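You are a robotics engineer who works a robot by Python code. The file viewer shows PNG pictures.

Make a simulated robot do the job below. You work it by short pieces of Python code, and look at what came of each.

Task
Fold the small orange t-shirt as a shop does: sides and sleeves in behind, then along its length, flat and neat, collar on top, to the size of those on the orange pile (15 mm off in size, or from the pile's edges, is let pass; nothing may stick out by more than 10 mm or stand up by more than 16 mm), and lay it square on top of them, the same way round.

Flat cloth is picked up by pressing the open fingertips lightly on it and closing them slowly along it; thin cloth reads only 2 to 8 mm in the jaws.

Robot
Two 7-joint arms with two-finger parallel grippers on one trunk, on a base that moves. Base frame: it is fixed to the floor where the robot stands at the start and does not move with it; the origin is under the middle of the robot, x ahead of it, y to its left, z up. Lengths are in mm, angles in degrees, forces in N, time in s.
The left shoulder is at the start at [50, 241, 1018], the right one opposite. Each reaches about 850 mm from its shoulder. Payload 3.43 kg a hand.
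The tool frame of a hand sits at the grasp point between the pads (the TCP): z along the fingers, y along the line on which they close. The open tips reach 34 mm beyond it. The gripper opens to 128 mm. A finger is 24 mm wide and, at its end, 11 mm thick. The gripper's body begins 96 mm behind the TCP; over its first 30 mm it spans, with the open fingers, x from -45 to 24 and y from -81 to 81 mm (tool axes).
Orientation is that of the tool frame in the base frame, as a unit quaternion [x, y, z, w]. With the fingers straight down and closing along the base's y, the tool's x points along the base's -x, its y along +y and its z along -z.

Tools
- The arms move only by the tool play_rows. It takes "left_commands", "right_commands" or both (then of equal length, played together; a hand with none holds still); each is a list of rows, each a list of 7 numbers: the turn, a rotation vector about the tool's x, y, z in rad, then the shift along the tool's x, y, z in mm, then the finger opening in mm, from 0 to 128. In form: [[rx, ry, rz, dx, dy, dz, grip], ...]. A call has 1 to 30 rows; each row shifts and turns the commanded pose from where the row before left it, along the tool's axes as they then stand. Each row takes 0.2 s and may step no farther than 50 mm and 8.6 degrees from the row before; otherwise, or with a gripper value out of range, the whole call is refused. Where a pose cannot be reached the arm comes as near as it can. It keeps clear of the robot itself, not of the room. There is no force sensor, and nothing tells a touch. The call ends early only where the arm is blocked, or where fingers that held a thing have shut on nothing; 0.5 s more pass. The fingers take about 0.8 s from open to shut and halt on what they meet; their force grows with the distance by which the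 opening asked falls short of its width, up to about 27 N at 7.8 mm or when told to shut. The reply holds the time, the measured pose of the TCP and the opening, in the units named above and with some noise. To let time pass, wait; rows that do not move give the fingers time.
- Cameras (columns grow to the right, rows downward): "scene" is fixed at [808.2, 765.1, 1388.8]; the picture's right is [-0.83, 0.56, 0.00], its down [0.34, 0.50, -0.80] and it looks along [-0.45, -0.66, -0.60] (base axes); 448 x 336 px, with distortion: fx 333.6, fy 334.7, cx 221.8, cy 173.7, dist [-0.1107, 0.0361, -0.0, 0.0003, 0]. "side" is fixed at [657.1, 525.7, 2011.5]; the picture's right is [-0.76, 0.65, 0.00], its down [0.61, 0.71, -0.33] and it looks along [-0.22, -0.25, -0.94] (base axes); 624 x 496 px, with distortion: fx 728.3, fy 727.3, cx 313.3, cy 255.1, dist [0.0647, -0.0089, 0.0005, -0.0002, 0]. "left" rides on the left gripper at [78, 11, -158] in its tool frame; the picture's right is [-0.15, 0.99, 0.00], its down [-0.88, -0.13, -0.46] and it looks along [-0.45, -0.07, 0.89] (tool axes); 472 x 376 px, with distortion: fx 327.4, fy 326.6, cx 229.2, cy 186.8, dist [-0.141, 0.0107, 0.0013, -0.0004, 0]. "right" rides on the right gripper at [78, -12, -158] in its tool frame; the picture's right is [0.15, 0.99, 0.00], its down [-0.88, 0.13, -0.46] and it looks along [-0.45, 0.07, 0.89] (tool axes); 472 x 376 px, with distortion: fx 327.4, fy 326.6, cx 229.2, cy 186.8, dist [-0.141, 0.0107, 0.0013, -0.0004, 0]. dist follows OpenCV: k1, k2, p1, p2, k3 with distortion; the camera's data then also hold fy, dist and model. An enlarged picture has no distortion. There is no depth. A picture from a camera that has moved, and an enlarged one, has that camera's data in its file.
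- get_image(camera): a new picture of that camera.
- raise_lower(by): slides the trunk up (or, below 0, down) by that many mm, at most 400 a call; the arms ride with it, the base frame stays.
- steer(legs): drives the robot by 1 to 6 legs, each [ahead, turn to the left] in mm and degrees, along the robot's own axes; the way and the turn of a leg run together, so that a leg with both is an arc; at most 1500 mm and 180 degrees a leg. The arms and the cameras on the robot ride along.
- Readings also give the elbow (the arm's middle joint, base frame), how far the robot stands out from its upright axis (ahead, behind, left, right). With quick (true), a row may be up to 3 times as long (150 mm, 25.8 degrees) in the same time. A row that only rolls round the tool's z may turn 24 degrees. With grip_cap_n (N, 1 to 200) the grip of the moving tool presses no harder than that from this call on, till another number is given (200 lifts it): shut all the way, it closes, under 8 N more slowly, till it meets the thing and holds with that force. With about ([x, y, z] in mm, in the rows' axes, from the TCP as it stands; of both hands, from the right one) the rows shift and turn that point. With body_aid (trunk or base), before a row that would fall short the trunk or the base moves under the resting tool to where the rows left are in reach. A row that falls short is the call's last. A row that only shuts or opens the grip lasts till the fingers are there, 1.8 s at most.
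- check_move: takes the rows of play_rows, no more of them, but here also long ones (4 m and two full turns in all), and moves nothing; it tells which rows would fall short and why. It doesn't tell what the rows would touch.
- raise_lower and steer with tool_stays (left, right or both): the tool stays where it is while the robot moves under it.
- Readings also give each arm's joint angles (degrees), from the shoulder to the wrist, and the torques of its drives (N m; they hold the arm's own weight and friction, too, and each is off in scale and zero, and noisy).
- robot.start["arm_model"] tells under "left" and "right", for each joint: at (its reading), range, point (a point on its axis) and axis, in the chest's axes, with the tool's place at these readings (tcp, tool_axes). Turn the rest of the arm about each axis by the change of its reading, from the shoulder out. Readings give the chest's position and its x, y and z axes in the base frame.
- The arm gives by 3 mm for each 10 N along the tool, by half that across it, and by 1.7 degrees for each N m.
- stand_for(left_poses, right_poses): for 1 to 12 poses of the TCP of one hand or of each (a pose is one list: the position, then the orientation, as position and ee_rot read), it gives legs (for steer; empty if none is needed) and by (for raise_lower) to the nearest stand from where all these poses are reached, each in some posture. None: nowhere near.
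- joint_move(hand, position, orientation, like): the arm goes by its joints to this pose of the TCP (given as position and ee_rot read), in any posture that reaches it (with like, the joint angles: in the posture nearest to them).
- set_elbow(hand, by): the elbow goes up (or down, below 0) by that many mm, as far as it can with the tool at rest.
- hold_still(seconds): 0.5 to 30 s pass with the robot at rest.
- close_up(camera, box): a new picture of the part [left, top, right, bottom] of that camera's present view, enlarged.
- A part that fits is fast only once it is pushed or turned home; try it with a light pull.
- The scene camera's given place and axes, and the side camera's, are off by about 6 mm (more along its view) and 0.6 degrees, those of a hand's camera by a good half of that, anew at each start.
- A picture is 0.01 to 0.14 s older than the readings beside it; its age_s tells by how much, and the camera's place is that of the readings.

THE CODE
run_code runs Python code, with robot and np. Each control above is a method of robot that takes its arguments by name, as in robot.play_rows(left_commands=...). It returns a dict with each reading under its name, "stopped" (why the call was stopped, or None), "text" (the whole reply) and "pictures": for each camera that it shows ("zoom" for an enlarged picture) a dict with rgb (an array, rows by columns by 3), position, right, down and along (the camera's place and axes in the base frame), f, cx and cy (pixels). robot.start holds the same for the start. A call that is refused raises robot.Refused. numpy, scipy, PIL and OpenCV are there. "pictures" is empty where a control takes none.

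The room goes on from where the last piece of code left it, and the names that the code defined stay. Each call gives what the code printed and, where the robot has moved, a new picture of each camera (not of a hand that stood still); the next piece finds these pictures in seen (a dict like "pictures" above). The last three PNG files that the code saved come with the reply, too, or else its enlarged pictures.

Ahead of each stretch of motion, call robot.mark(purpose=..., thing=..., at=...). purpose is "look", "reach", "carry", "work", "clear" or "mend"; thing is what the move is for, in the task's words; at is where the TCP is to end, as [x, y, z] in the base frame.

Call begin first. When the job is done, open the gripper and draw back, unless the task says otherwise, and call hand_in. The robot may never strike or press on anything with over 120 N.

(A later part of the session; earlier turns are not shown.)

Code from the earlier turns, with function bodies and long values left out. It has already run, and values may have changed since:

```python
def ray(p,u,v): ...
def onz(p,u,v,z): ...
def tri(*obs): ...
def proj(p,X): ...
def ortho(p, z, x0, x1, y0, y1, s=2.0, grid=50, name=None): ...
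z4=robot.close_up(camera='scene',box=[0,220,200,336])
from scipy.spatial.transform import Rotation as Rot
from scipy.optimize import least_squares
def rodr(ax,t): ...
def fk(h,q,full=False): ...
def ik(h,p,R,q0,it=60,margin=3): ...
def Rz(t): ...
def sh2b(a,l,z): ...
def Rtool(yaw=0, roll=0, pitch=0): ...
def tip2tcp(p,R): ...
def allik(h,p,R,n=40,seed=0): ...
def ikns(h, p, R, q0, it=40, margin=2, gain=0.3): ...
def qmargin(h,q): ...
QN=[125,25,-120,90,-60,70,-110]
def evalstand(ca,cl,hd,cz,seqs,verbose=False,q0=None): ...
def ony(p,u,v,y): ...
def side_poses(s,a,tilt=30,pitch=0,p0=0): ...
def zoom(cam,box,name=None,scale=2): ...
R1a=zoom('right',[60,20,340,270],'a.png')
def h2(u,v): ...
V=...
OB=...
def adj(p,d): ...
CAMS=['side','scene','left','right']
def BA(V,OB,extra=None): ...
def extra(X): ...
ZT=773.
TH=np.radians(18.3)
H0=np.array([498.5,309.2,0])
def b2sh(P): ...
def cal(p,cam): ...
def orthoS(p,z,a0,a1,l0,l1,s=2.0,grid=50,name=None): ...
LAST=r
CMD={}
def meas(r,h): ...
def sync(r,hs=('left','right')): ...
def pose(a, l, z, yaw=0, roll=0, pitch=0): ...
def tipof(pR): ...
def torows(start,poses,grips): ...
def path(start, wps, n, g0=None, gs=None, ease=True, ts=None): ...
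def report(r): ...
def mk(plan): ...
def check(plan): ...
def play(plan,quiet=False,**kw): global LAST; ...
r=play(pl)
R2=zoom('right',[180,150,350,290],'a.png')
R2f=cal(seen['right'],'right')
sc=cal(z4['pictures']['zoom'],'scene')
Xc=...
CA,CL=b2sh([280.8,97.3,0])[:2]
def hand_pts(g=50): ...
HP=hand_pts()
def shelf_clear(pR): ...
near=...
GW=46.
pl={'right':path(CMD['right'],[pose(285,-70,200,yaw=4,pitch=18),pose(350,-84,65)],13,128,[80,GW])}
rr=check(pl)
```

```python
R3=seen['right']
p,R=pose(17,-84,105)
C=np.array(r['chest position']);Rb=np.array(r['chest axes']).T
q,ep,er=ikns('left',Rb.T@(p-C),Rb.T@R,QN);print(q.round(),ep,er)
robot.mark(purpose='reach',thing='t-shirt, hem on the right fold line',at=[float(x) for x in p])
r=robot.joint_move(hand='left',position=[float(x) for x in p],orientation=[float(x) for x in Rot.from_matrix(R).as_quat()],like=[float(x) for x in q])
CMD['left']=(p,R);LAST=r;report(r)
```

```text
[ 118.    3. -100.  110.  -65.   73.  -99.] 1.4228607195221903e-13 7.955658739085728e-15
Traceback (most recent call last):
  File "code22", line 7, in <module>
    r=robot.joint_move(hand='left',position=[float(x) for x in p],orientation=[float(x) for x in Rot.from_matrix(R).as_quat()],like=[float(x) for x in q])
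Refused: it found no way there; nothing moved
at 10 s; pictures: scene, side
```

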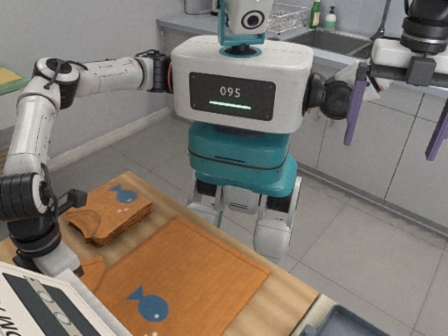

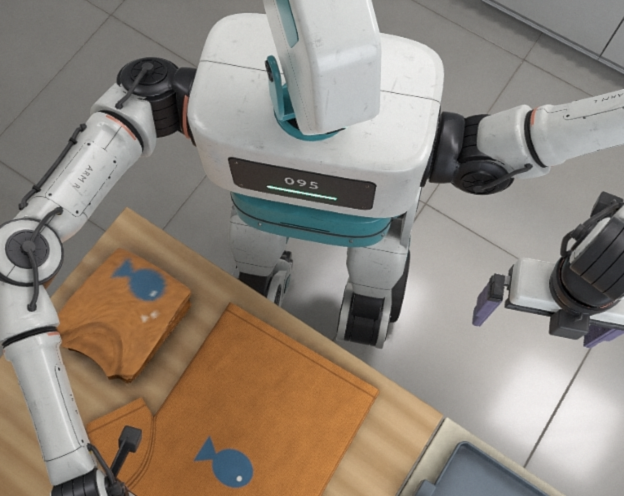

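```python
q0=np.array(LAST['left_joint angles'])
def jpath(q0,q1,h='left',verbose=False):
    Ps=np.array([fk(h,q0+(q1-q0)*t)[0] for t in np.linspace(0,1,21)])
    A,B=Ps[0],Ps[-1];u=np.clip((Ps-A)@(B-A)/((B-A)@(B-A)),0,1)
    dev=np.linalg.norm(Ps-(A+u[:,None]*(B-A)),axis=1).max();sink=min(A[2],B[2])-Ps[:,2].min()
    if verbose:
        for t in np.linspace(0,1,11):
            p_,R_,pts,_=fk(h,q0+(q1-q0)*t,True);print(p_.round(),R_[:,2].round(2),'elbow',pts[3].round(),'wrist',pts[5].round())
    return round(dev),round(sink)
print(jpath(q0,q,verbose=True))
for (a_,l_,z_) in[(17,-84,105),(17,-84,200),(17,0,150),(17,80,150),(0,150,200),(50,80,200),(0,250,200)]:
    p_,R_=pose(a_,l_,z_);qq,ep,er=ikns('left',Rb.T@(p_-C),Rb.T@R_,QN);print(a_,l_,z_,qq.round(),round(ep),jpath(q0,qq))
```

```text
[291. 330.  49.] [-0.  0. -1.] elbow [ 35. 468. 212.] wrist [292. 330. 285.]
[299. 360.  27.] [ 0.08 -0.22 -0.97] elbow [ 17. 511. 150.] wrist [280. 413. 256.]
[317. 361.  -5.] [ 0.13 -0.43 -0.89] elbow [ 24. 540.  82.] wrist [287. 463. 206.]
[343. 333. -33.] [ 0.12 -0.59 -0.8 ] elbow [ 57. 551.  21.] wrist [315. 473. 154.]
[369. 276. -51.] [ 0.05 -0.7  -0.71] elbow [110. 545. -23.] wrist [356. 443. 116.]
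[383. 200. -57.] [-0.05 -0.75 -0.66] elbow [175. 522. -45.] wrist [396. 377.  99.]
[379. 117. -58.] [-0.17 -0.72 -0.67] elbow [240. 484. -39.] wrist [418. 286. 101.]
[355.  39. -65.] [-0.25 -0.62 -0.75] elbow [295. 433. -10.] wrist [414. 185. 111.]
[321. -20. -87.] [-0.26 -0.45 -0.85] elbow [330. 372.  36.] wrist [383.  86. 115.]
[ 294.  -52. -125.] [-0.18 -0.24 -0.96] elbow [340. 305.  91.] wrist [336.   4. 101.]
[ 290.  -52. -170.] [-0.  0. -1.] elbow [325. 236. 144.] wrist [290. -52.  66.]
(98, 0)
17 -84 105 [ 118.    3. -100.  110.  -65.   73.  -99.] 0 (98, 0)
17 -84 200 [ 129.    5.  -95.  103.  -52.   81. -106.] 0 (83, 0)
17 0 150 [ 124.   19. -101.  115.  -60.   78. -110.] 0 (78, 0)
17 80 150 [ 123.   33. -104.  119.  -63.   82. -119.] 0 (81, 0)
0 150 200 [ 129.   45. -103.  118.  -59.   91. -130.] 0 (78, 0)
50 80 200 [ 127.   29. -103.  107.  -58.   87. -126.] 0 (80, 0)
0 250 200 [ 129.   58. -106.  112.  -65.   98. -147.] 0 (94, 7)
at 10 s; pictures: none, as the robot has not moved
```

```python
for (a_,l_,z_) in[(17,-84,105),(17,-84,10),(17,0,150),(17,80,150),(0,150,200)]:
    print(a_,l_,z_)
    _=check({'left':path(CMD['left'],[pose(a_,l_,z_)],16,128,ease=False)})
```

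```text
17 -84 105
left_commands 16 max step 27.5 1.2
left hand would fall short: row 10, 11, 12, 13, 14, 15, 16 (row 10: joint 2 at its end (1 is at the shoulder); short by 3.0 mm and 1.0 degrees; another posture of the arm reaches the last pose; with body_aid the robot looks for a place from which the rows are in reach)
17 -84 10
left_commands 16 max step 30.9 1.2
left hand would fall short: row 11, 12, 13, 14, 15, 16 (row 11: joint 1, 2 at its end (1 is at the shoulder); short by 33.0 mm and 1.0 degrees; another posture of the arm reaches the last pose; with body_aid the robot looks for a place from which the rows are in reach)
17 0 150
left_commands 16 max step 21.9 1.2
left hand would fall short: row 13, 14, 15, 16 (row 13: joint 2 at its end (1 is at the shoulder); short by 14.0 mm and 1.0 degrees; another posture of the arm reaches the last pose; with body_aid the robot looks for a place from which the rows are in reach)
17 80 150
left_commands 16 max step 18.3 1.2
every row is in reach
0 150 200
left_commands 16 max step 13.1 1.2
every row is in reach
at 10 s; pictures: scene, side
```

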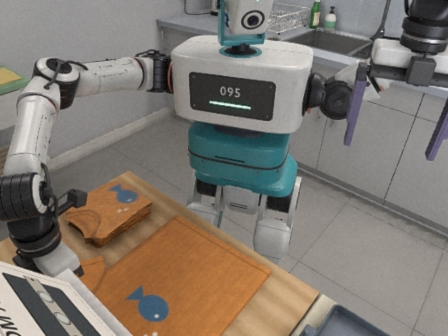

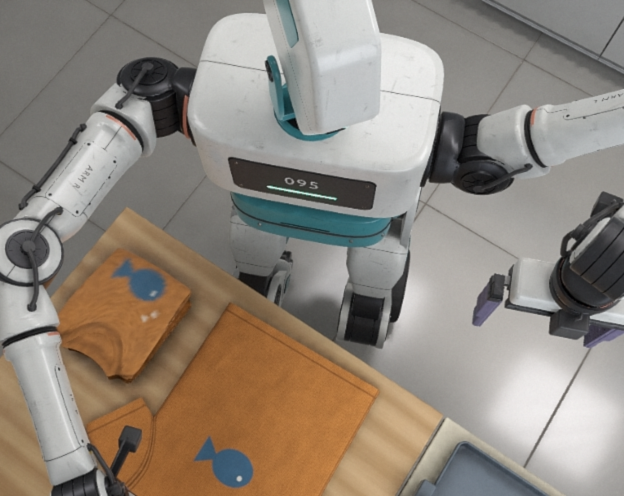

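```python
done=False
for (a_,l_,z_) in[(25,-70,130),(25,-40,140),(25,0,150),(30,40,160),(25,80,170),(10,150,200)]:
    p,R=pose(a_,l_,z_);q,ep,er=ikns('left',Rb.T@(p-C),Rb.T@R,QN)
    robot.mark(purpose='reach',thing='t-shirt, hem on the right fold line',at=[float(x) for x in p])
    try:
        r=robot.joint_move(hand='left',position=[float(x) for x in p],orientation=[float(x) for x in Rot.from_matrix(R).as_quat()],like=[float(x) for x in q])
        CMD['left']=(p,R);LAST=r;report(r);done=True;print(a_,l_,z_);break
    except robot.Refused as ex:print(a_,l_,z_,ex)
```

```text
25 -70 130 it found no way there; nothing moved
25 -40 140 it found no way there; nothing moved
25 0 150 it found no way there; nothing moved
30 40 160 it found no way there; nothing moved
25 80 170 it found no way there; nothing moved
left tip [ 10.6 150.3 199.7] err [ 0.7  0.4 -0.3] rot [-0.1  0.  -0.2] gap 128.0 q [ 125.   45.  -99.  116.  -61.   94. -130.] tq [8.81, -1.57, 8.72, -1.63, -0.06, 0.08, -0.02]
right tip [350.5 -83.9  64.7] err [ 0.4  0.1 -0.3] rot [-0.  -0.2  0.2] gap 45.9 q [ 106.   16. -120.   56.  -63.   79. -128.] tq [17.58, 0.17, 4.5, -3.02, 0.09, 0.18, 0.0]
clock 13.9 stopped None chest [280.6, 97.1, 1082.2] [280.9, 97.5, 38.1]
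10 150 200
at 14 s; pictures: scene, left, side
```

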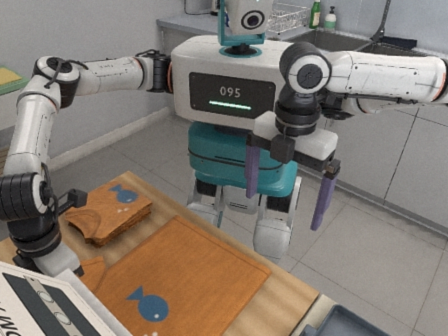

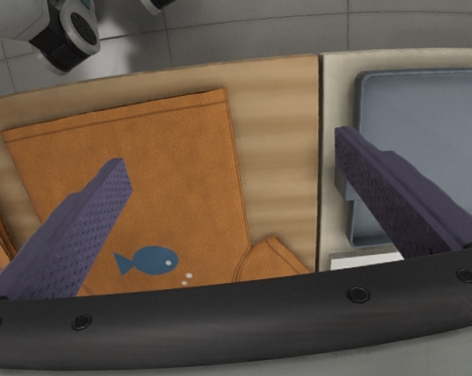

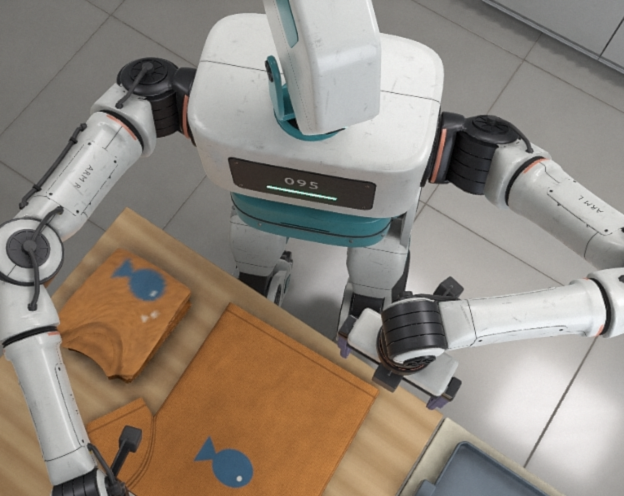

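```python
L2=seen['left']
near=[pose(17,-84,60),pose(17,-84,0),pose(17,0,110,roll=10),pose(17,80,145,roll=15),pose(17,-20,70,roll=22),pose(17,-100,8,roll=25),pose(17,-115,50,roll=22)]
far=[pose(350,-84,60),pose(350,-84,0),pose(350,0,110,roll=15,pitch=20),pose(350,80,145,roll=22,pitch=27),pose(350,-20,70,roll=25,pitch=22),pose(350,-100,8,roll=28,pitch=15),pose(350,-120,50,roll=25,pitch=15)]
_=check({'left':(near,[46]*7),'right':(far,[46]*7)})
R3a=zoom('right',[230,0,470,210],'a.png')
R3b=zoom('right',[20,0,260,200],'b.png')
L2a=zoom('left',[0,70,330,300],'c.png')
```

```text
left_commands 7 max step 272.8 10.0
right_commands 7 max step 131.5 25.0
left hand would fall short: row 6, 7 (row 6: the arm would meet the robot's body; short by 23.0 mm and 1.0 degrees; no clear posture reaches the last pose from here; it does with the tool turned by [-14.0, -5.0, 0.0] degrees about the base axes; with body_aid the robot looks for a place from which the rows are in reach)
at 14 s; pictures: scene, side, a.png, b.png, c.png
```

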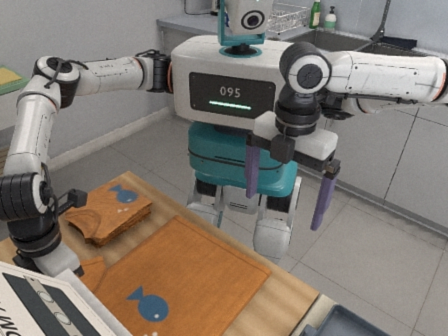

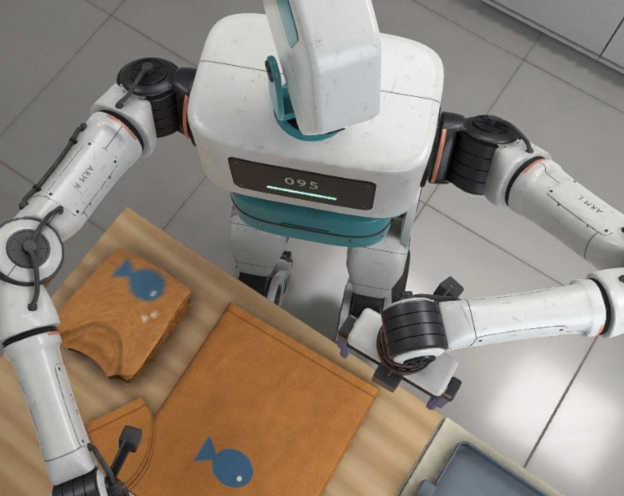

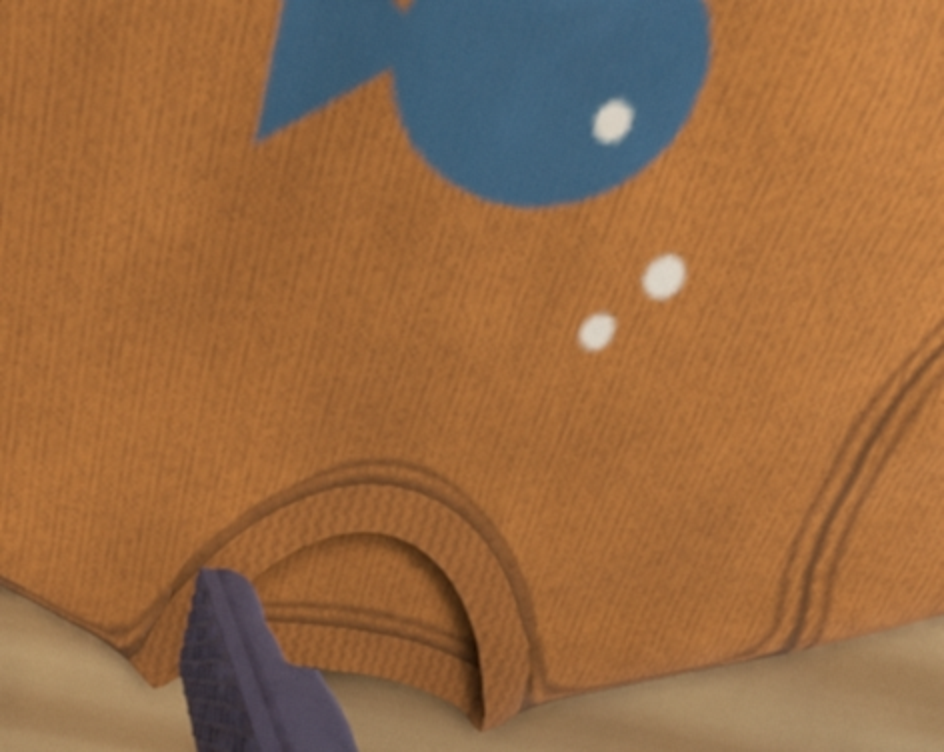

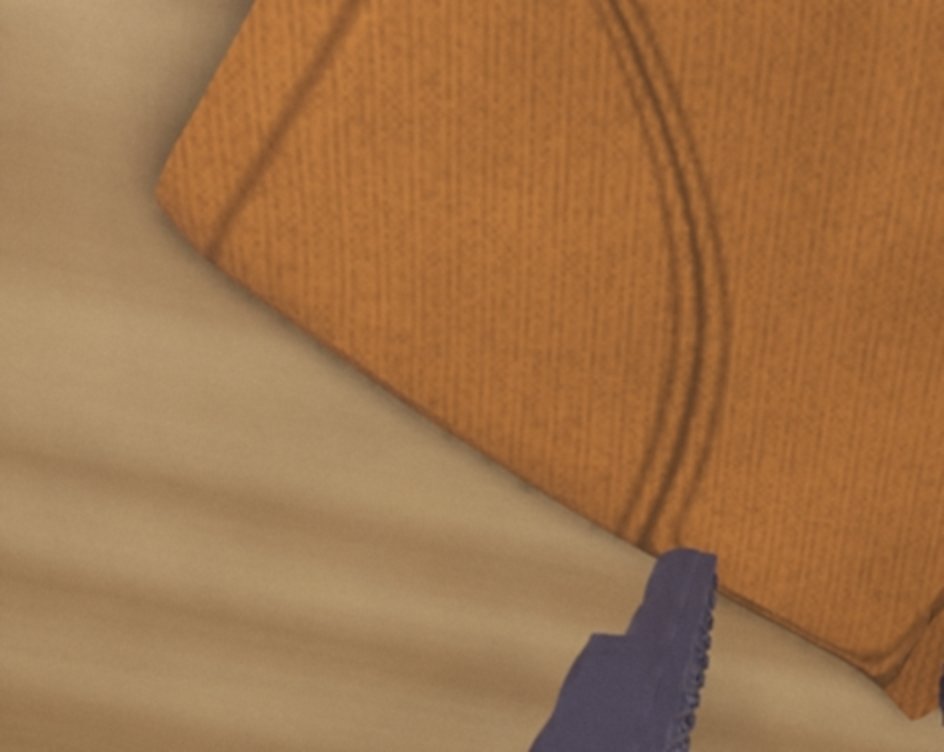

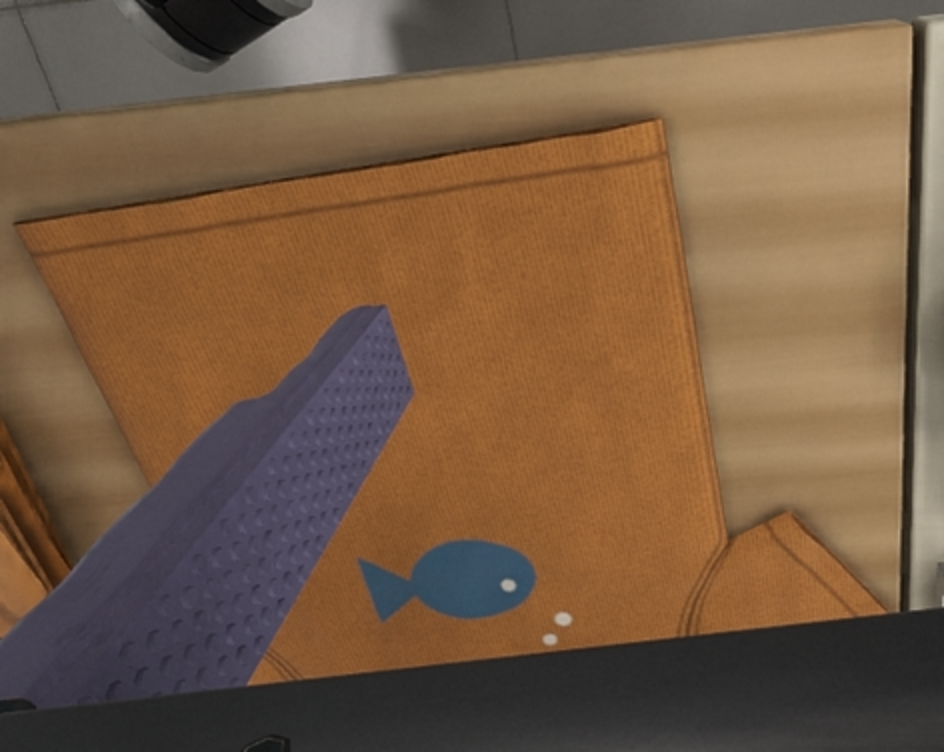

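```python
V.update({'R3a':(R3a,'right',2),'R3b':(R3b,'right',2),'L2a':(L2a,'left',2)})
for n,k,uv in [('eye','R3a',(613,121)),('bub1','R3a',(664.5,277)),('bub2','R3a',(597,331.5)),('tail2','R3a',(256,143)),('slR2','R3b',(154,191)),
 ('hemR','L2a',(15,223)),('hemL','L2a',(662,119)),('eye','L2a',(508.5,585)),('bub1','L2a',(563,619)),('bub2','L2a',(550,639.5)),('tail1','L2a',(357,557)),('tail2','L2a',(382,623)),('slL1','L2a',(790,511)),('pitL','L2a',(726,541))]:
    OB[n][k]=h2(*uv)
OB['colL']=dict(R1a=h2(421,702),R3a=h2(485,731));OB['colR']=dict(R1a=h2(296,653),R3a=h2(155,688),R3b=h2(912,720))
CAL,X,sd,s_=BA(V,OB,extra)
print(np.sqrt(np.mean(s_.fun**2)),CAL)
for n in X:print(n,b2sh(X[n]).round(1),sd[n].round(1))
for roll,l_ in((25,-70),(25,-80),(20,-90),(15,-100),(15,-110)):
    print(roll,l_);_=check({'left':(near[:5]+[pose(17,l_,8,roll=roll)],[46]*6)})
```

```text
0.574207328750305 {'side': array([-1.04,  1.74,  1.9 , -0.2 , -0.18,  0.17]), 'scene': array([ -1.13,  -3.35, -10.19,   0.48,   0.22,  -0.55]), 'left': array([-0.43, -0.25,  5.41,  0.13,  0.01,  0.01]), 'right': array([ 0.49, -1.14, -6.3 ,  0.11, -0.55, -0.11])}
hemR [   0.9 -150.8  775.9] [2.1 1.8 4.3]
hemL [  1.  148.3 774.9] [1.9 1.6 4.4]
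eye [239.5  23.5 778.2] [2.1 1.8 4.3]
bub1 [268.9  48.8 777.9] [2.1 1.9 4.3]
bub2 [283.2  38.  777.4] [2.2 1.9 4.3]
tail1 [208.6 -55.  777.4] [2.2 1.8 4.4]
tail2 [255.3 -54.9 778.2] [2.2 1.8 4.3]
slL1 [214.6 185.5 775.7] [2.2 2.  4.4]
slL2 [297.3 237.2 776.5] [2.7 2.4 4.5]
pitL [228.2 149.9 776.2] [2.3 2.  4.4]
slR1 [ 214.3 -187.5  776.6] [2.5 2.  4.4]
slR2 [ 295.1 -238.2  776.5] [2.5 2.2 4.4]
tcorn [ -55.6 -414.9  770.6] [2.8 2.5 4.9]
screw [292.3 275.1 787.7] [3.  2.6 5.2]
peye [  60.4 -265.   807.9] [2.5 2.1 5.2]
pb1 [  90.4 -241.7  808. ] [2.5 2.  4.9]
pb2 [ 103.7 -252.6  807.3] [2.5 2.  4.8]
pcR [ 212.9 -341.7  803. ] [2.9 2.3 4.9]
pcL [ 214.8 -248.9  799.8] [2.7 2.2 4.8]
pFR [ 184.7 -383.4  805.4] [4.  3.2 6.9]
pNL [  25.1 -211.5  803.6] [2.4 2.1 5.2]
colL [401.1  54.1 768.4] [2.6 2.8 5.2]
colR [400.3 -50.1 771.3] [3.2 2.4 6.2]
25 -70
left_commands 6 max step 272.8 10.0
every row is in reach
25 -80
left_commands 6 max step 272.8 10.0
every row is in reach
20 -90
left_commands 6 max step 272.8 10.0
every row is in reach
15 -100
left_commands 6 max step 272.8 10.0
every row is in reach
15 -110
left_commands 6 max step 272.8 10.0
every row is in reach
at 14 s; pictures: scene, side
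```

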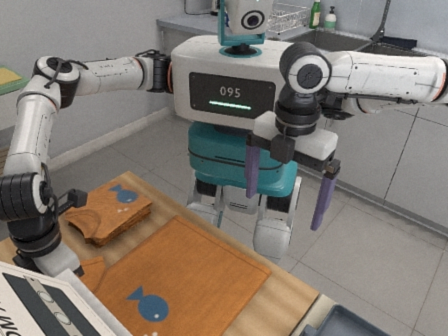

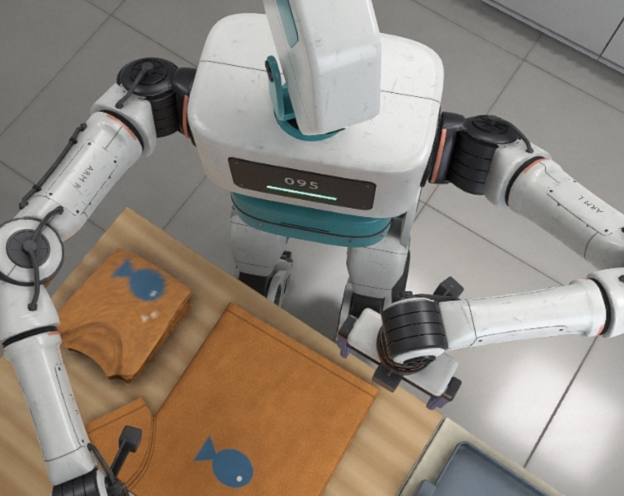

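```python
Lf1=zoom('left',[80,140,170,212],'a.png')
Lf2=zoom('left',[300,110,390,182],'b.png')
Rf1=zoom('right',[165,115,315,235],'c.png')
```

```text
at 14 s; pictures: a.png, b.png, c.png
```

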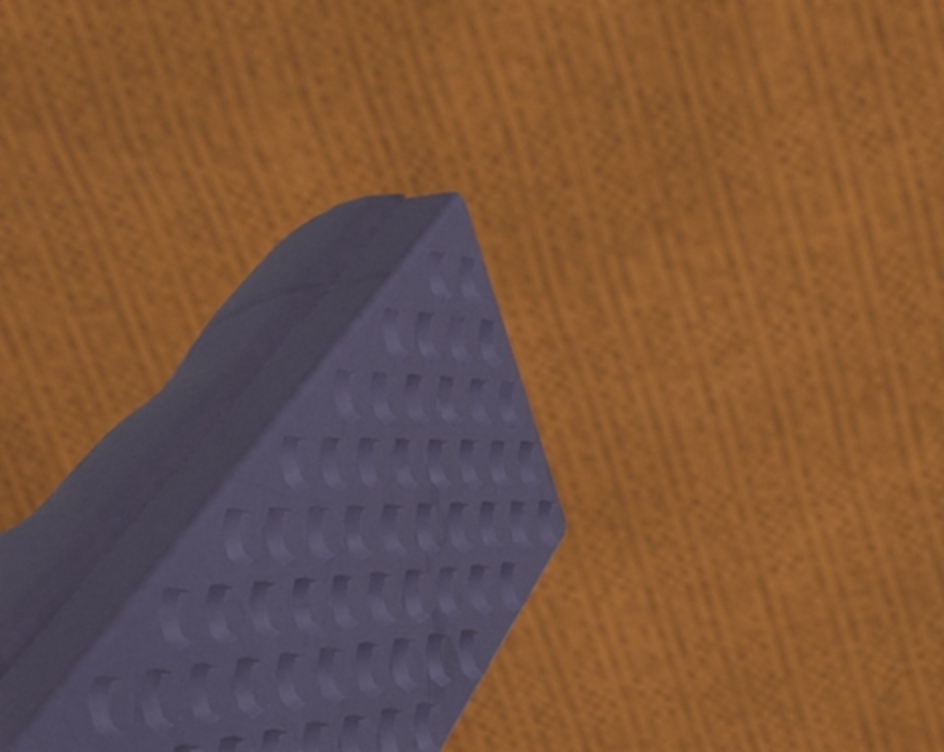

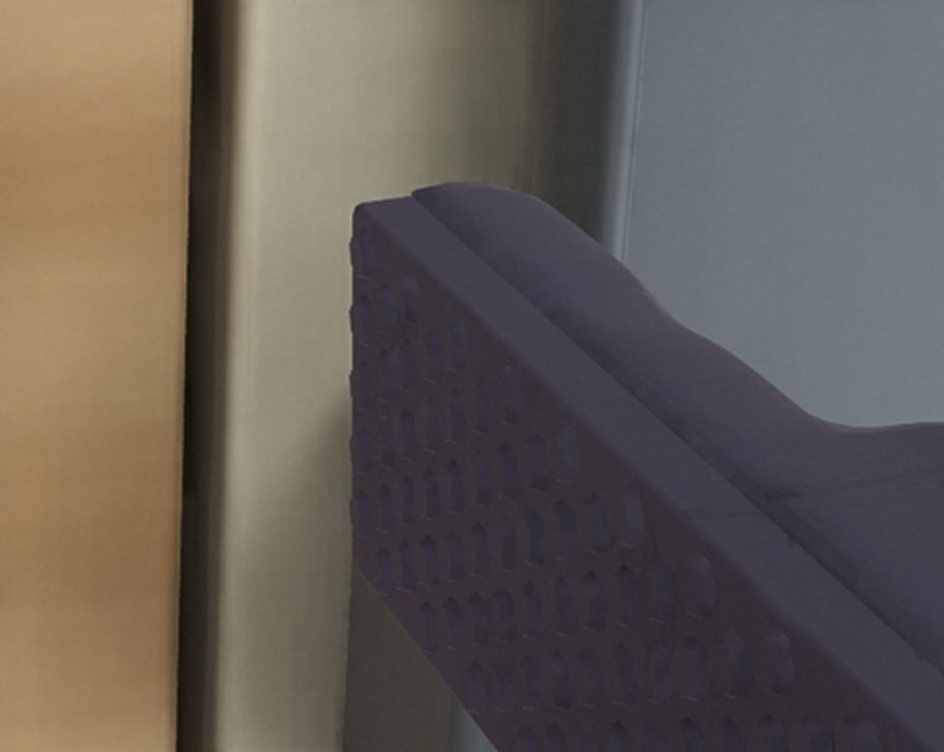

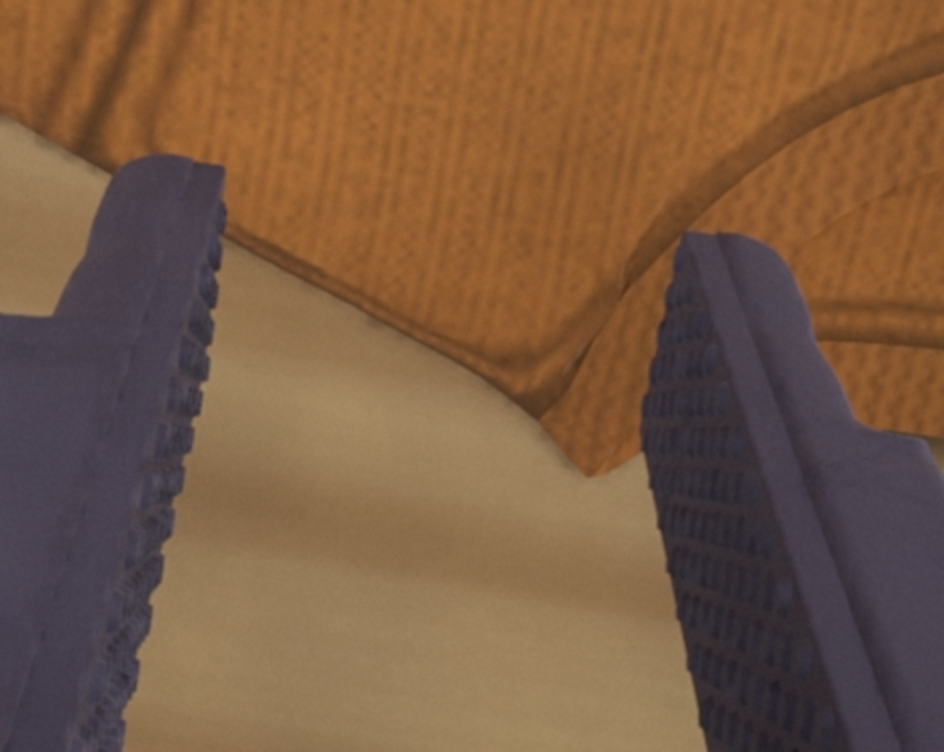

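```python
def totool(p,pR):
    q=dict(p);P,R=pR;q['position']=R.T@(np.array(p['position'])-P)
    for k in('right','down','along'):q[k]=R.T@np.array(p[k])
    return q
mL=meas(LAST,'left');mR=meas(LAST,'right')
r1pose=(np.array([513.0,293.8,1177.3]),Rot.from_quat([-0.327,0.945,0,0]).as_matrix())
for nm,p,m,cam,uvs in(('Lf1',Lf1,mL,'left',[(461,192),(568,530)]),('Lf2',Lf2,mL,'left',[(353,204),(351,562)]),('Rf1',Rf1,mR,'right',[(225,166),(683,232),(641,440)]),('R1a',R1a,r1pose,'right',[(302,355),(302,444),(868,436),(840,528)])):
    for uv in uvs:
        print(nm,onz(totool(p,m),*h2(*uv),34).round(2),onz(totool(cal(p,cam),m),*h2(*uv),34).round(2))
```

```text
Lf1 [ 11.26 -66.68  34.  ] [ 11.3  -65.25  34.  ]
Lf1 [-13.21 -66.72  34.  ] [-12.49 -65.27  34.  ]
Lf2 [11.37 67.95 34.  ] [11.37 65.83 34.  ]
Lf2 [-12.98  67.87  34.  ] [-12.32  65.73  34.  ]
Rf1 [ 10.64 -19.38  34.  ] [ 12.87 -21.73  34.  ]
Rf1 [10.35 27.36 34.  ] [12.61 26.16 34.  ]
Rf1 [-13.46  27.8   34.  ] [-11.77  26.55  34.  ]
R1a [ 10.66 -59.23  34.  ] [ 12.86 -62.75  34.  ]
R1a [-10.56 -58.91  34.  ] [ -8.96 -62.48  34.  ]
R1a [10.07 68.75 34.  ] [12.36 68.38 34.  ]
R1a [-13.95  69.12  34.  ] [-12.18  68.69  34.  ]
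at 14 s; pictures: none, as the robot has not moved
```

```python
FO=[(totool(Lf1,mL),'left',h2(461,192),1,-64),(totool(Lf1,mL),'left',h2(568,530),-1,-64),(totool(Lf2,mL),'left',h2(353,204),1,64),(totool(Lf2,mL),'left',h2(351,562),-1,64),
(totool(Rf1,mR),'right',h2(225,166),1,-23),(totool(Rf1,mR),'right',h2(683,232),1,23),(totool(Rf1,mR),'right',h2(641,440),-1,23),
(totool(R1a,r1pose),'right',h2(302,355),1,-64),(totool(R1a,r1pose),'right',h2(868,436),1,64),(totool(R1a,r1pose),'right',h2(840,528),-1,64)]
def BA(V,OB,extra=None):
    names=list(OB);X0=np.array([tri(*[(V[k][0],*uv) for k,uv in OB[n].items()])[0] for n in names])
    shots=sorted({(v[1],v[2]) for v in V.values() if v[1] in('left','right')})
    def unpack(x):
        cam={cn:x[6*i:6*i+6] for i,cn in enumerate(CAMS)};o=24
        sh={s:x[o+6*i:o+6*i+6] for i,s in enumerate(shots)};o+=6*len(shots)
        return cam,sh,x[o:].reshape(-1,3)
    def res(x):
        cam,sh,X=unpack(x);r=[]
        PV={k:adj(v[0],cam[v[1]]+sh.get((v[1],v[2]),0)) for k,v in V.items()}
        for n,Xi in zip(names,X):
            for k,uv in OB[n].items():
                sg=max(0.7,PV[k]['f']/800)*(1.6 if n[0]=='p' and n[1]!='i' else 1)
                r+=list((proj(PV[k],Xi)-uv)/sg)
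        for p,cn,uv,sx,y in FO:
            r+=list((onz(adj(p,cam[cn]),*uv,34)[:2]-[sx*11.9,y+np.sign(y)*.6])/0.3)
        for cn in CAMS:
            s=np.array([4,4,8,.4,.4,.4]) if cn in('side','scene') else np.array([2.5,2.5,5,.3,.3,.3])
            r+=list(cam[cn]/s)
        for s in shots:r+=list(sh[s]/np.array([.8,.8,.8,.1,.1,.1]))
        if extra:r+=list(extra(dict(zip(names,X))))
        return np.array(r)
    s=least_squares(res,np.r_[np.zeros(24+6*len(shots)),X0.ravel()],loss='soft_l1')
    cam,sh,X=unpack(s.x)
    cov=np.linalg.inv(s.jac.T@s.jac);sd=np.sqrt(np.diag(cov))[24+6*len(shots):].reshape(-1,3)
    return cam,dict(zip(names,X)),dict(zip(names,sd)),s
CAL,X,sd,s_=BA(V,OB,extra)
print(np.sqrt(np.mean(s_.fun**2)),CAL)
for n in X:print(n,b2sh(X[n]).round(1),sd[n].round(1))
_=orthoS(cal(R3,'right'),775,230,440,-260,130,2.5,20,'a.png')
```

```text
0.5811070820812543 {'side': array([-1.32,  1.83,  2.72, -0.24, -0.27,  0.15]), 'scene': array([ -1.66,  -2.31, -10.37,   0.36,   0.13,  -0.53]), 'left': array([-0.52, -0.8 ,  8.1 ,  0.17, -0.06,  0.02]), 'right': array([-1.7 , -0.91, -2.67,  0.22, -0.63, -0.26])}
hemR [   2.1 -153.2  771.5] [1.  1.1 1.6]
hemL [  2.  147.1 770.3] [0.9 0.9 1.7]
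eye [241.3  21.9 773.8] [1.  1.  1.5]
bub1 [270.7  47.3 773.5] [1.1 1.1 1.5]
bub2 [285.1  36.4 773. ] [1.1 1.1 1.6]
tail1 [210.4 -57.  773.1] [1.2 1.1 1.7]
tail2 [257.2 -56.8 773.8] [1.  1.  1.7]
slL1 [216.2 184.4 771.2] [1.4 1.2 1.8]
slL2 [298.8 236.1 772.1] [2.1 1.7 1.9]
pitL [229.9 148.7 771.7] [1.5 1.2 1.8]
slR1 [ 216.3 -189.8  772.2] [1.4 1.4 1.9]
slR2 [ 297.4 -241.   772.1] [1.3 1.7 1.9]
tcorn [ -54.1 -417.9  766.4] [1.8 2.  2.5]
screw [294.4 274.3 782.7] [2.3 1.9 3.1]
peye [  62.2 -267.5  804. ] [1.5 1.7 3.4]
pb1 [  92.2 -244.1  804.2] [1.5 1.5 3. ]
pb2 [ 105.5 -255.   803.5] [1.5 1.5 2.8]
pcR [ 215.  -344.3  799.2] [1.9 1.9 2.9]
pcL [ 216.8 -251.2  796. ] [1.7 1.7 2.8]
pFR [ 186.8 -386.   801.8] [3.4 2.9 5.7]
pNL [  26.6 -213.9  799.7] [1.4 1.6 3.4]
colL [403.2  52.7 763.9] [1.7 2.3 3.3]
colR [403.  -51.8 766.4] [2.5 1.9 4.9]
at 14 s; pictures: a.png
```

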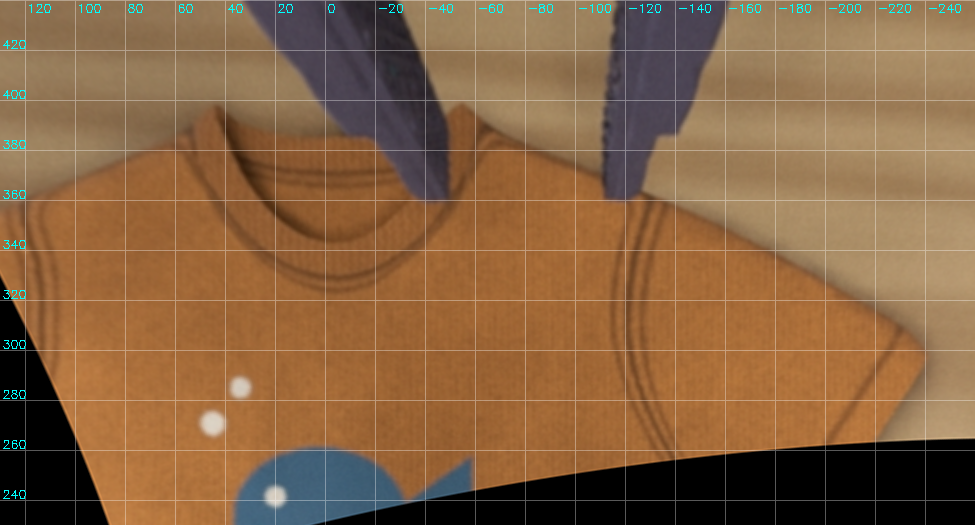

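```python
H0=H0+Rz(TH)@np.array([2.,-3.,0]);ZT=768.
CA,CL=b2sh([280.8,97.3,0])[:2]
AN,AF,LF=16.,352.,81.
n=14
pl={'left':path(CMD['left'],[pose(14,10,135),pose(AN,-LF+4,45),pose(AN,-LF,6)],n,128,[70,GW,GW]),
    'right':path(CMD['right'],[pose(AF,-LF,40),pose(AF,-LF,6)],n,GW,[GW,GW])}
print(np.round(pl['left'][1]))
rr=check(pl)
if 'every row is in reach' in rr['text']:
    robot.mark(purpose='reach',thing='t-shirt, right fold line at hem and shoulder',at=[float(x) for x in pl['left'][0][-1][0]])
    r=play(pl)
```

```text
[126. 122. 116. 108.  97.  84.  70.  62.  55.  49.  46.  46.  46.  46.]
left_commands 14 max step 42.1 0.0
right_commands 14 max step 7.9 0.0
every row is in reach
left tip [ 16.2 -80.6   6. ] err [0.2 0.2 0. ] rot [ 0.2 -0.   0. ] gap 46.4 q [ 108.   -2. -111.  110.  -79.   64.  -94.] tq [10.29, 3.0, 8.7, -0.04, -0.1, -0.07, 0.09]
right tip [352.3 -80.9   6. ] err [0.2 0.1 0. ] rot [-0.  -0.2  0.2] gap 45.9 q [  99.   15. -121.   54.  -65.   73. -128.] tq [16.94, -0.65, 4.39, -3.01, 0.07, 0.13, -0.02]
clock 17.0 stopped None chest [280.7, 97.0, 1082.6] [280.9, 97.5, 38.1]
at 17 s; pictures: scene, right, left, side
```

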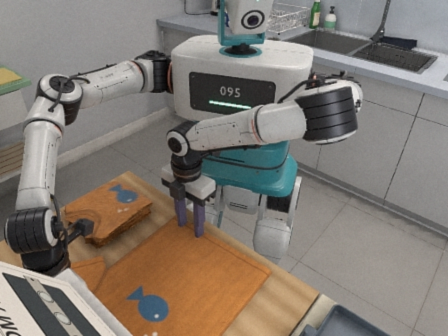

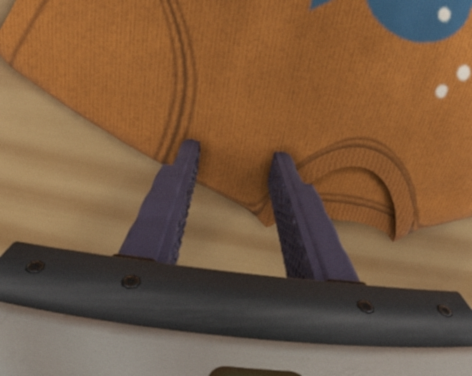

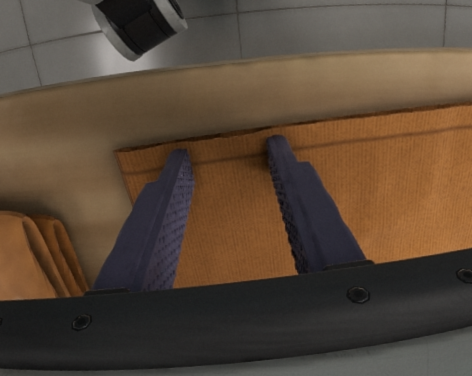

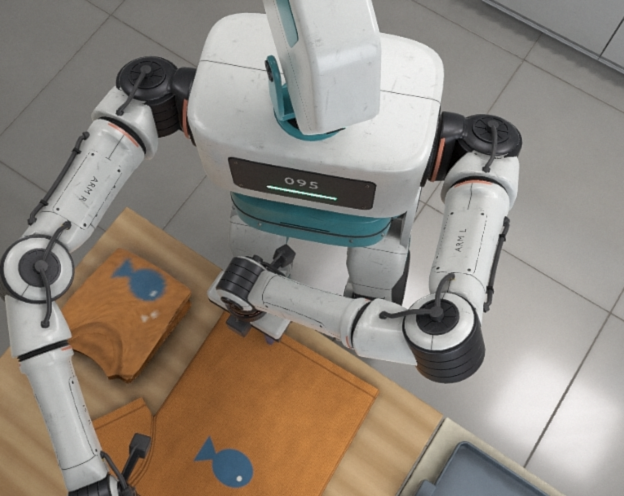

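```python
robot.mark(purpose='reach',thing='t-shirt, press fingertips on the cloth',at=[float(x) for x in pose(AN,-LF,0)[0]])
pl={'left':path(CMD['left'],[pose(AN,-LF,0)],3,GW,ease=False),'right':path(CMD['right'],[pose(AF,-LF,0)],3,GW,ease=False)}
r=play(pl)
_=zoom('left',[100,100,330,230],'a.png');_=zoom('right',[140,100,340,240],'b.png')
```

```text
left tip [ 16.2 -80.7   3.8] err [0.1 0.3 3.8] rot [ 0.1 -0.1  0. ] gap 46.4 q [ 108.   -2. -112.  110.  -79.   64.  -94.] tq [7.38, 0.72, 5.36, 0.01, -0.12, -0.55, 0.05]
right tip [352.2 -80.8   4.1] err [0.1 0.2 4.1] rot [ 0.1 -0.2  0.1] gap 45.9 q [  99.   15. -121.   53.  -65.   73. -128.] tq [13.11, -1.25, 3.31, -2.22, -0.01, -0.23, 0.0]
clock 17.9 stopped None chest [279.9, 96.7, 1083.0] [280.9, 97.5, 38.1]
at 18 s; pictures: scene, side, a.png, b.png
```

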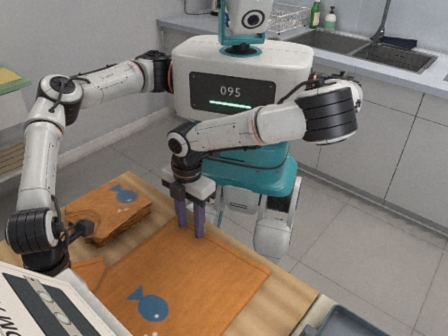

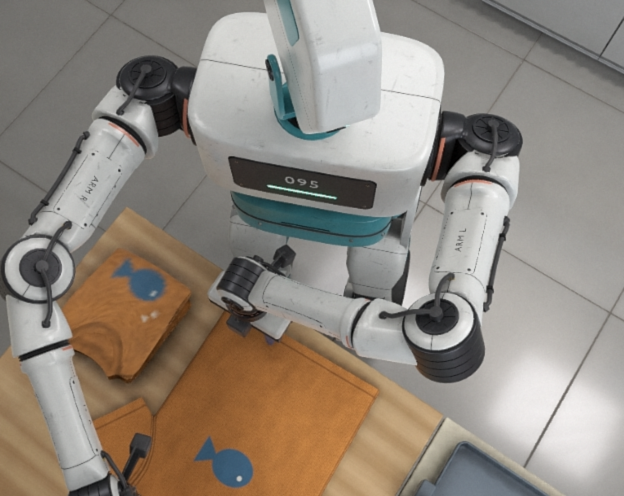

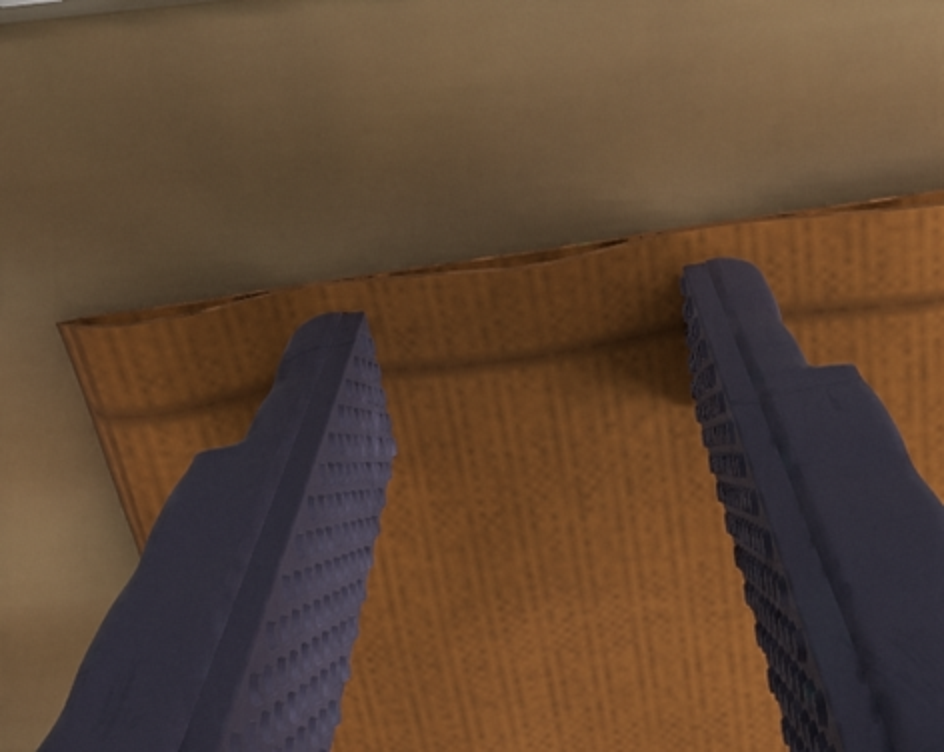

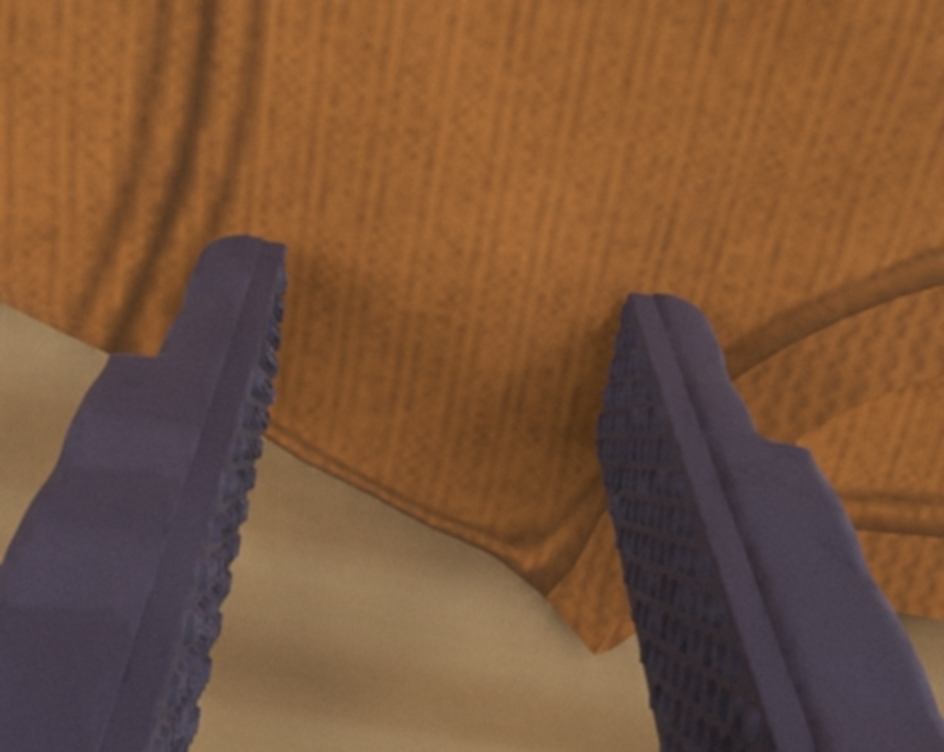

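```python
robot.mark(purpose='work',thing='t-shirt, pinch the right fold line',at=[float(x) for x in pose(AN,-LF,2.2)[0]])
G=[46,42,38,34,30,26,22,18,13,8,0,0,0]
pl={'left':([pose(AN,-LF,2.0)]*len(G),G),'right':([pose(AF,-LF,2.2)]*len(G),G)}
r=play(pl)
_=zoom('left',[100,90,330,260],'a.png');_=zoom('right',[140,100,340,240],'b.png');_=zoom('scene',[60,180,260,336],'c.png')
```

```text
left tip [ 16.3 -81.5   4.2] err [ 0.4 -0.3  2.2] rot [-0.2  0.   0.2] gap 4.3 q [ 108.   -2. -111.  110.  -79.   64.  -94.] tq [8.83, 2.06, 6.68, 0.11, -0.06, -0.1, 0.04]
right tip [352.4 -80.3   4.6] err [0.2 0.7 2.4] rot [-0.1 -0.3  0.1] gap 3.9 q [  99.   15. -121.   53.  -65.   73. -128.] tq [15.36, -0.19, 3.46, -2.14, 0.13, 0.26, 0.02]
clock 22.9 stopped None chest [280.2, 96.9, 1082.7] [280.9, 97.5, 38.1]
at 23 s; pictures: scene, right, left, side, a.png, b.png, c.png
```

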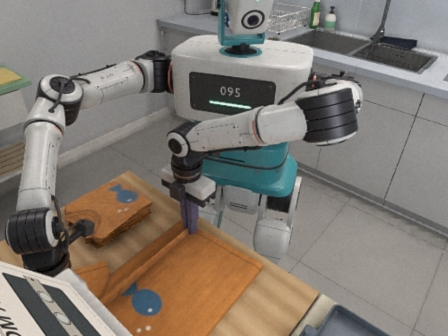

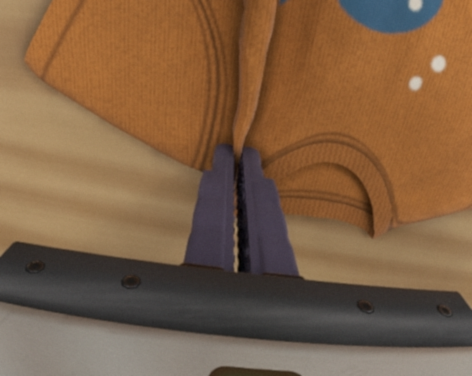

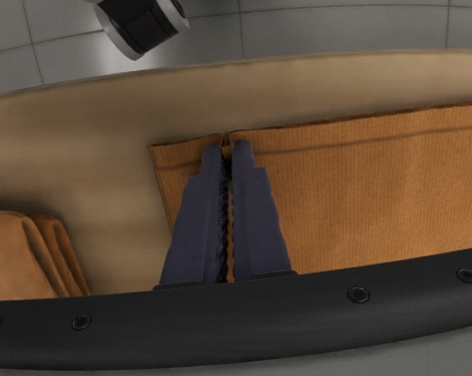

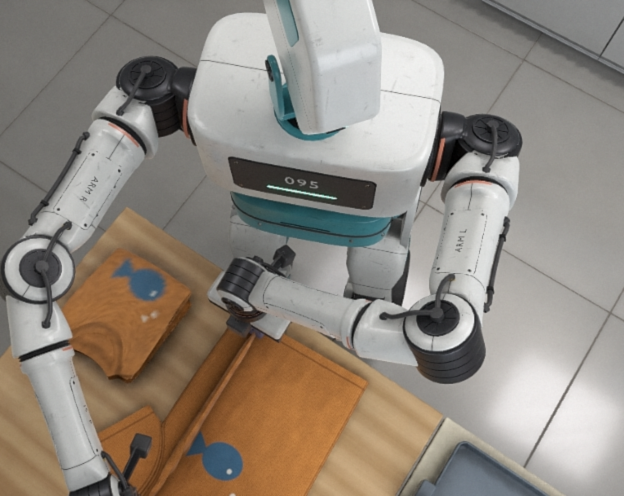

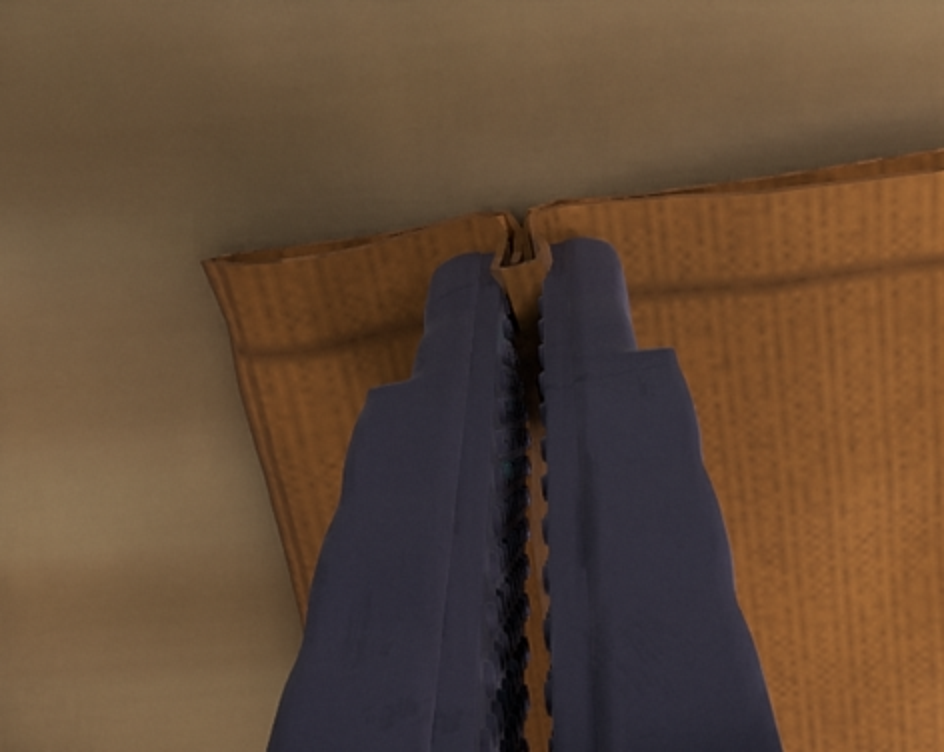

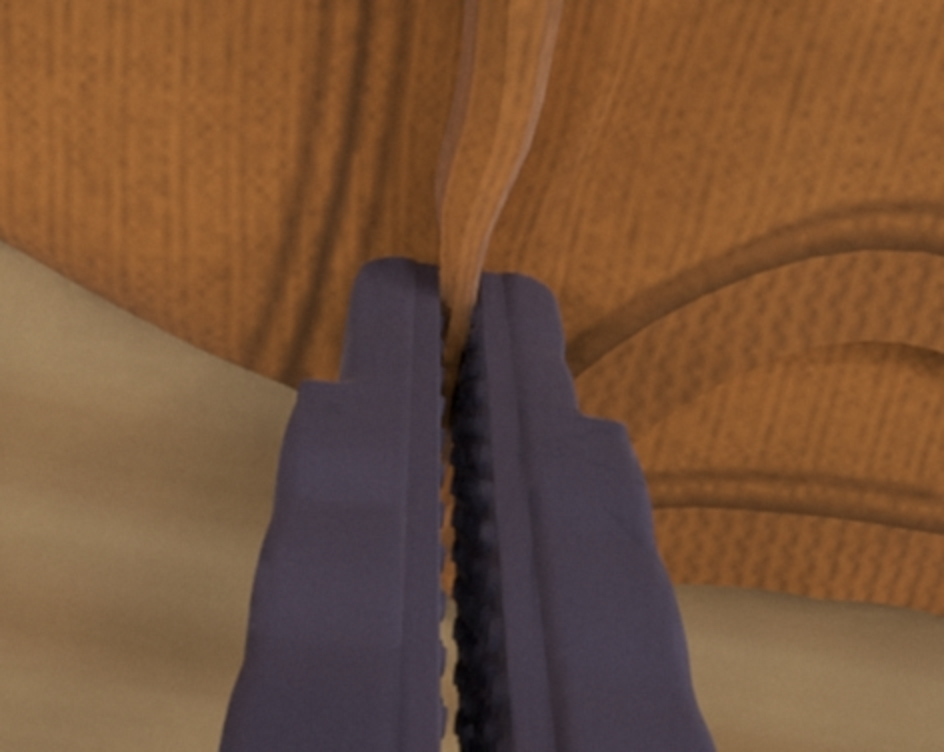

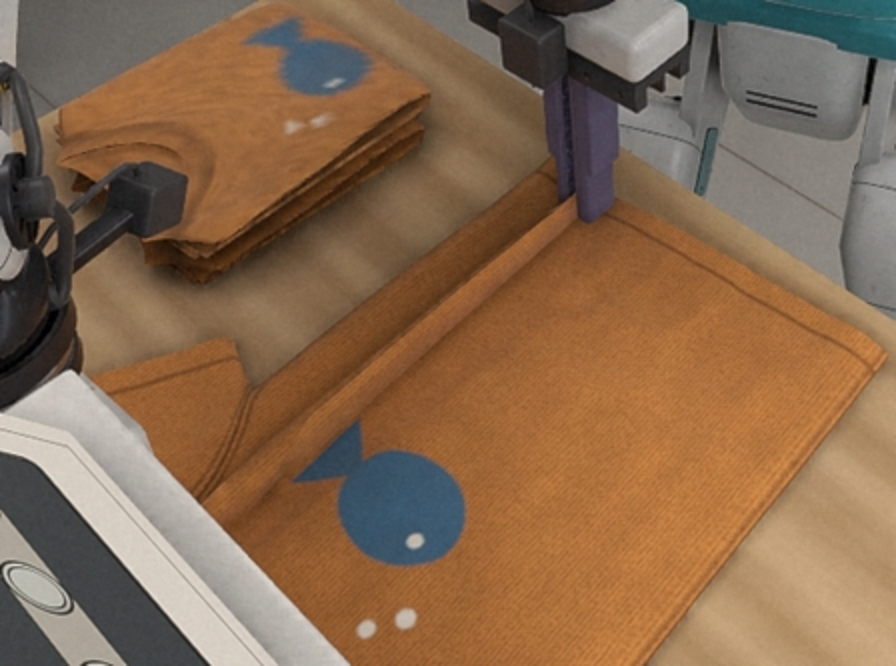

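```python
Xc,e_=tri((cal(z4['pictures']['zoom'],'scene'),165,148.5),(cal(R2,'right'),*h2(400,263)));SC=b2sh(Xc);print(SC,e_)
def shelf_clear(pR):
    W=b2sh(pR[0]+HP@pR[1].T)
    da=np.maximum(0,SC[0]+(W[:,1]-SC[1])*.058-W[:,0]);dl=np.maximum(0,SC[1]-W[:,1]);dz=np.maximum(0,SC[2]-16-W[:,2])
    return np.sqrt(da**2+dl**2+dz**2).min()
HP=hand_pts(5)
for roll,pitch in((20,22),(25,15),(30,12),(30,15),(35,10),(35,5)):print(roll,pitch,round(shelf_clear(pose(AF,50,152,roll=roll,pitch=pitch))))
n=14
W=[(-72,25),(-35,80),(15,130),(48,152)]
rn=[1,6,11,14];rf=[3,15,27,32];pf=[1,6,11,13]
pl={'left':path(CMD['left'],[pose(AN-.5,l,z,roll=x) for (l,z),x in zip(W,rn)],n,0,ts=[0,.15,.48,.8,1]),
    'right':path(CMD['right'],[pose(AF+.5+.1*y,l,z,roll=x,pitch=y) for (l,z),x,y in zip(W,rf,pf)],n,0,ts=[0,.15,.48,.8,1])}
print([round(shelf_clear(p)) for p in pl['right'][0]])
rr=check(pl)
```

```text
[ 362.69   53.67 1078.33] [1.4723243945203621, 1.4723243945203848]
20 22 35
25 15 20
30 12 12
30 15 19
35 10 15
35 5 13
[88, 89, 90, 87, 74, 64, 61, 50, 37, 26, 20, 17, 15, 14]
left_commands 14 max step 26.6 2.0
right_commands 14 max step 25.0 5.3
every row is in reach
at 23 s; pictures: scene, side
```

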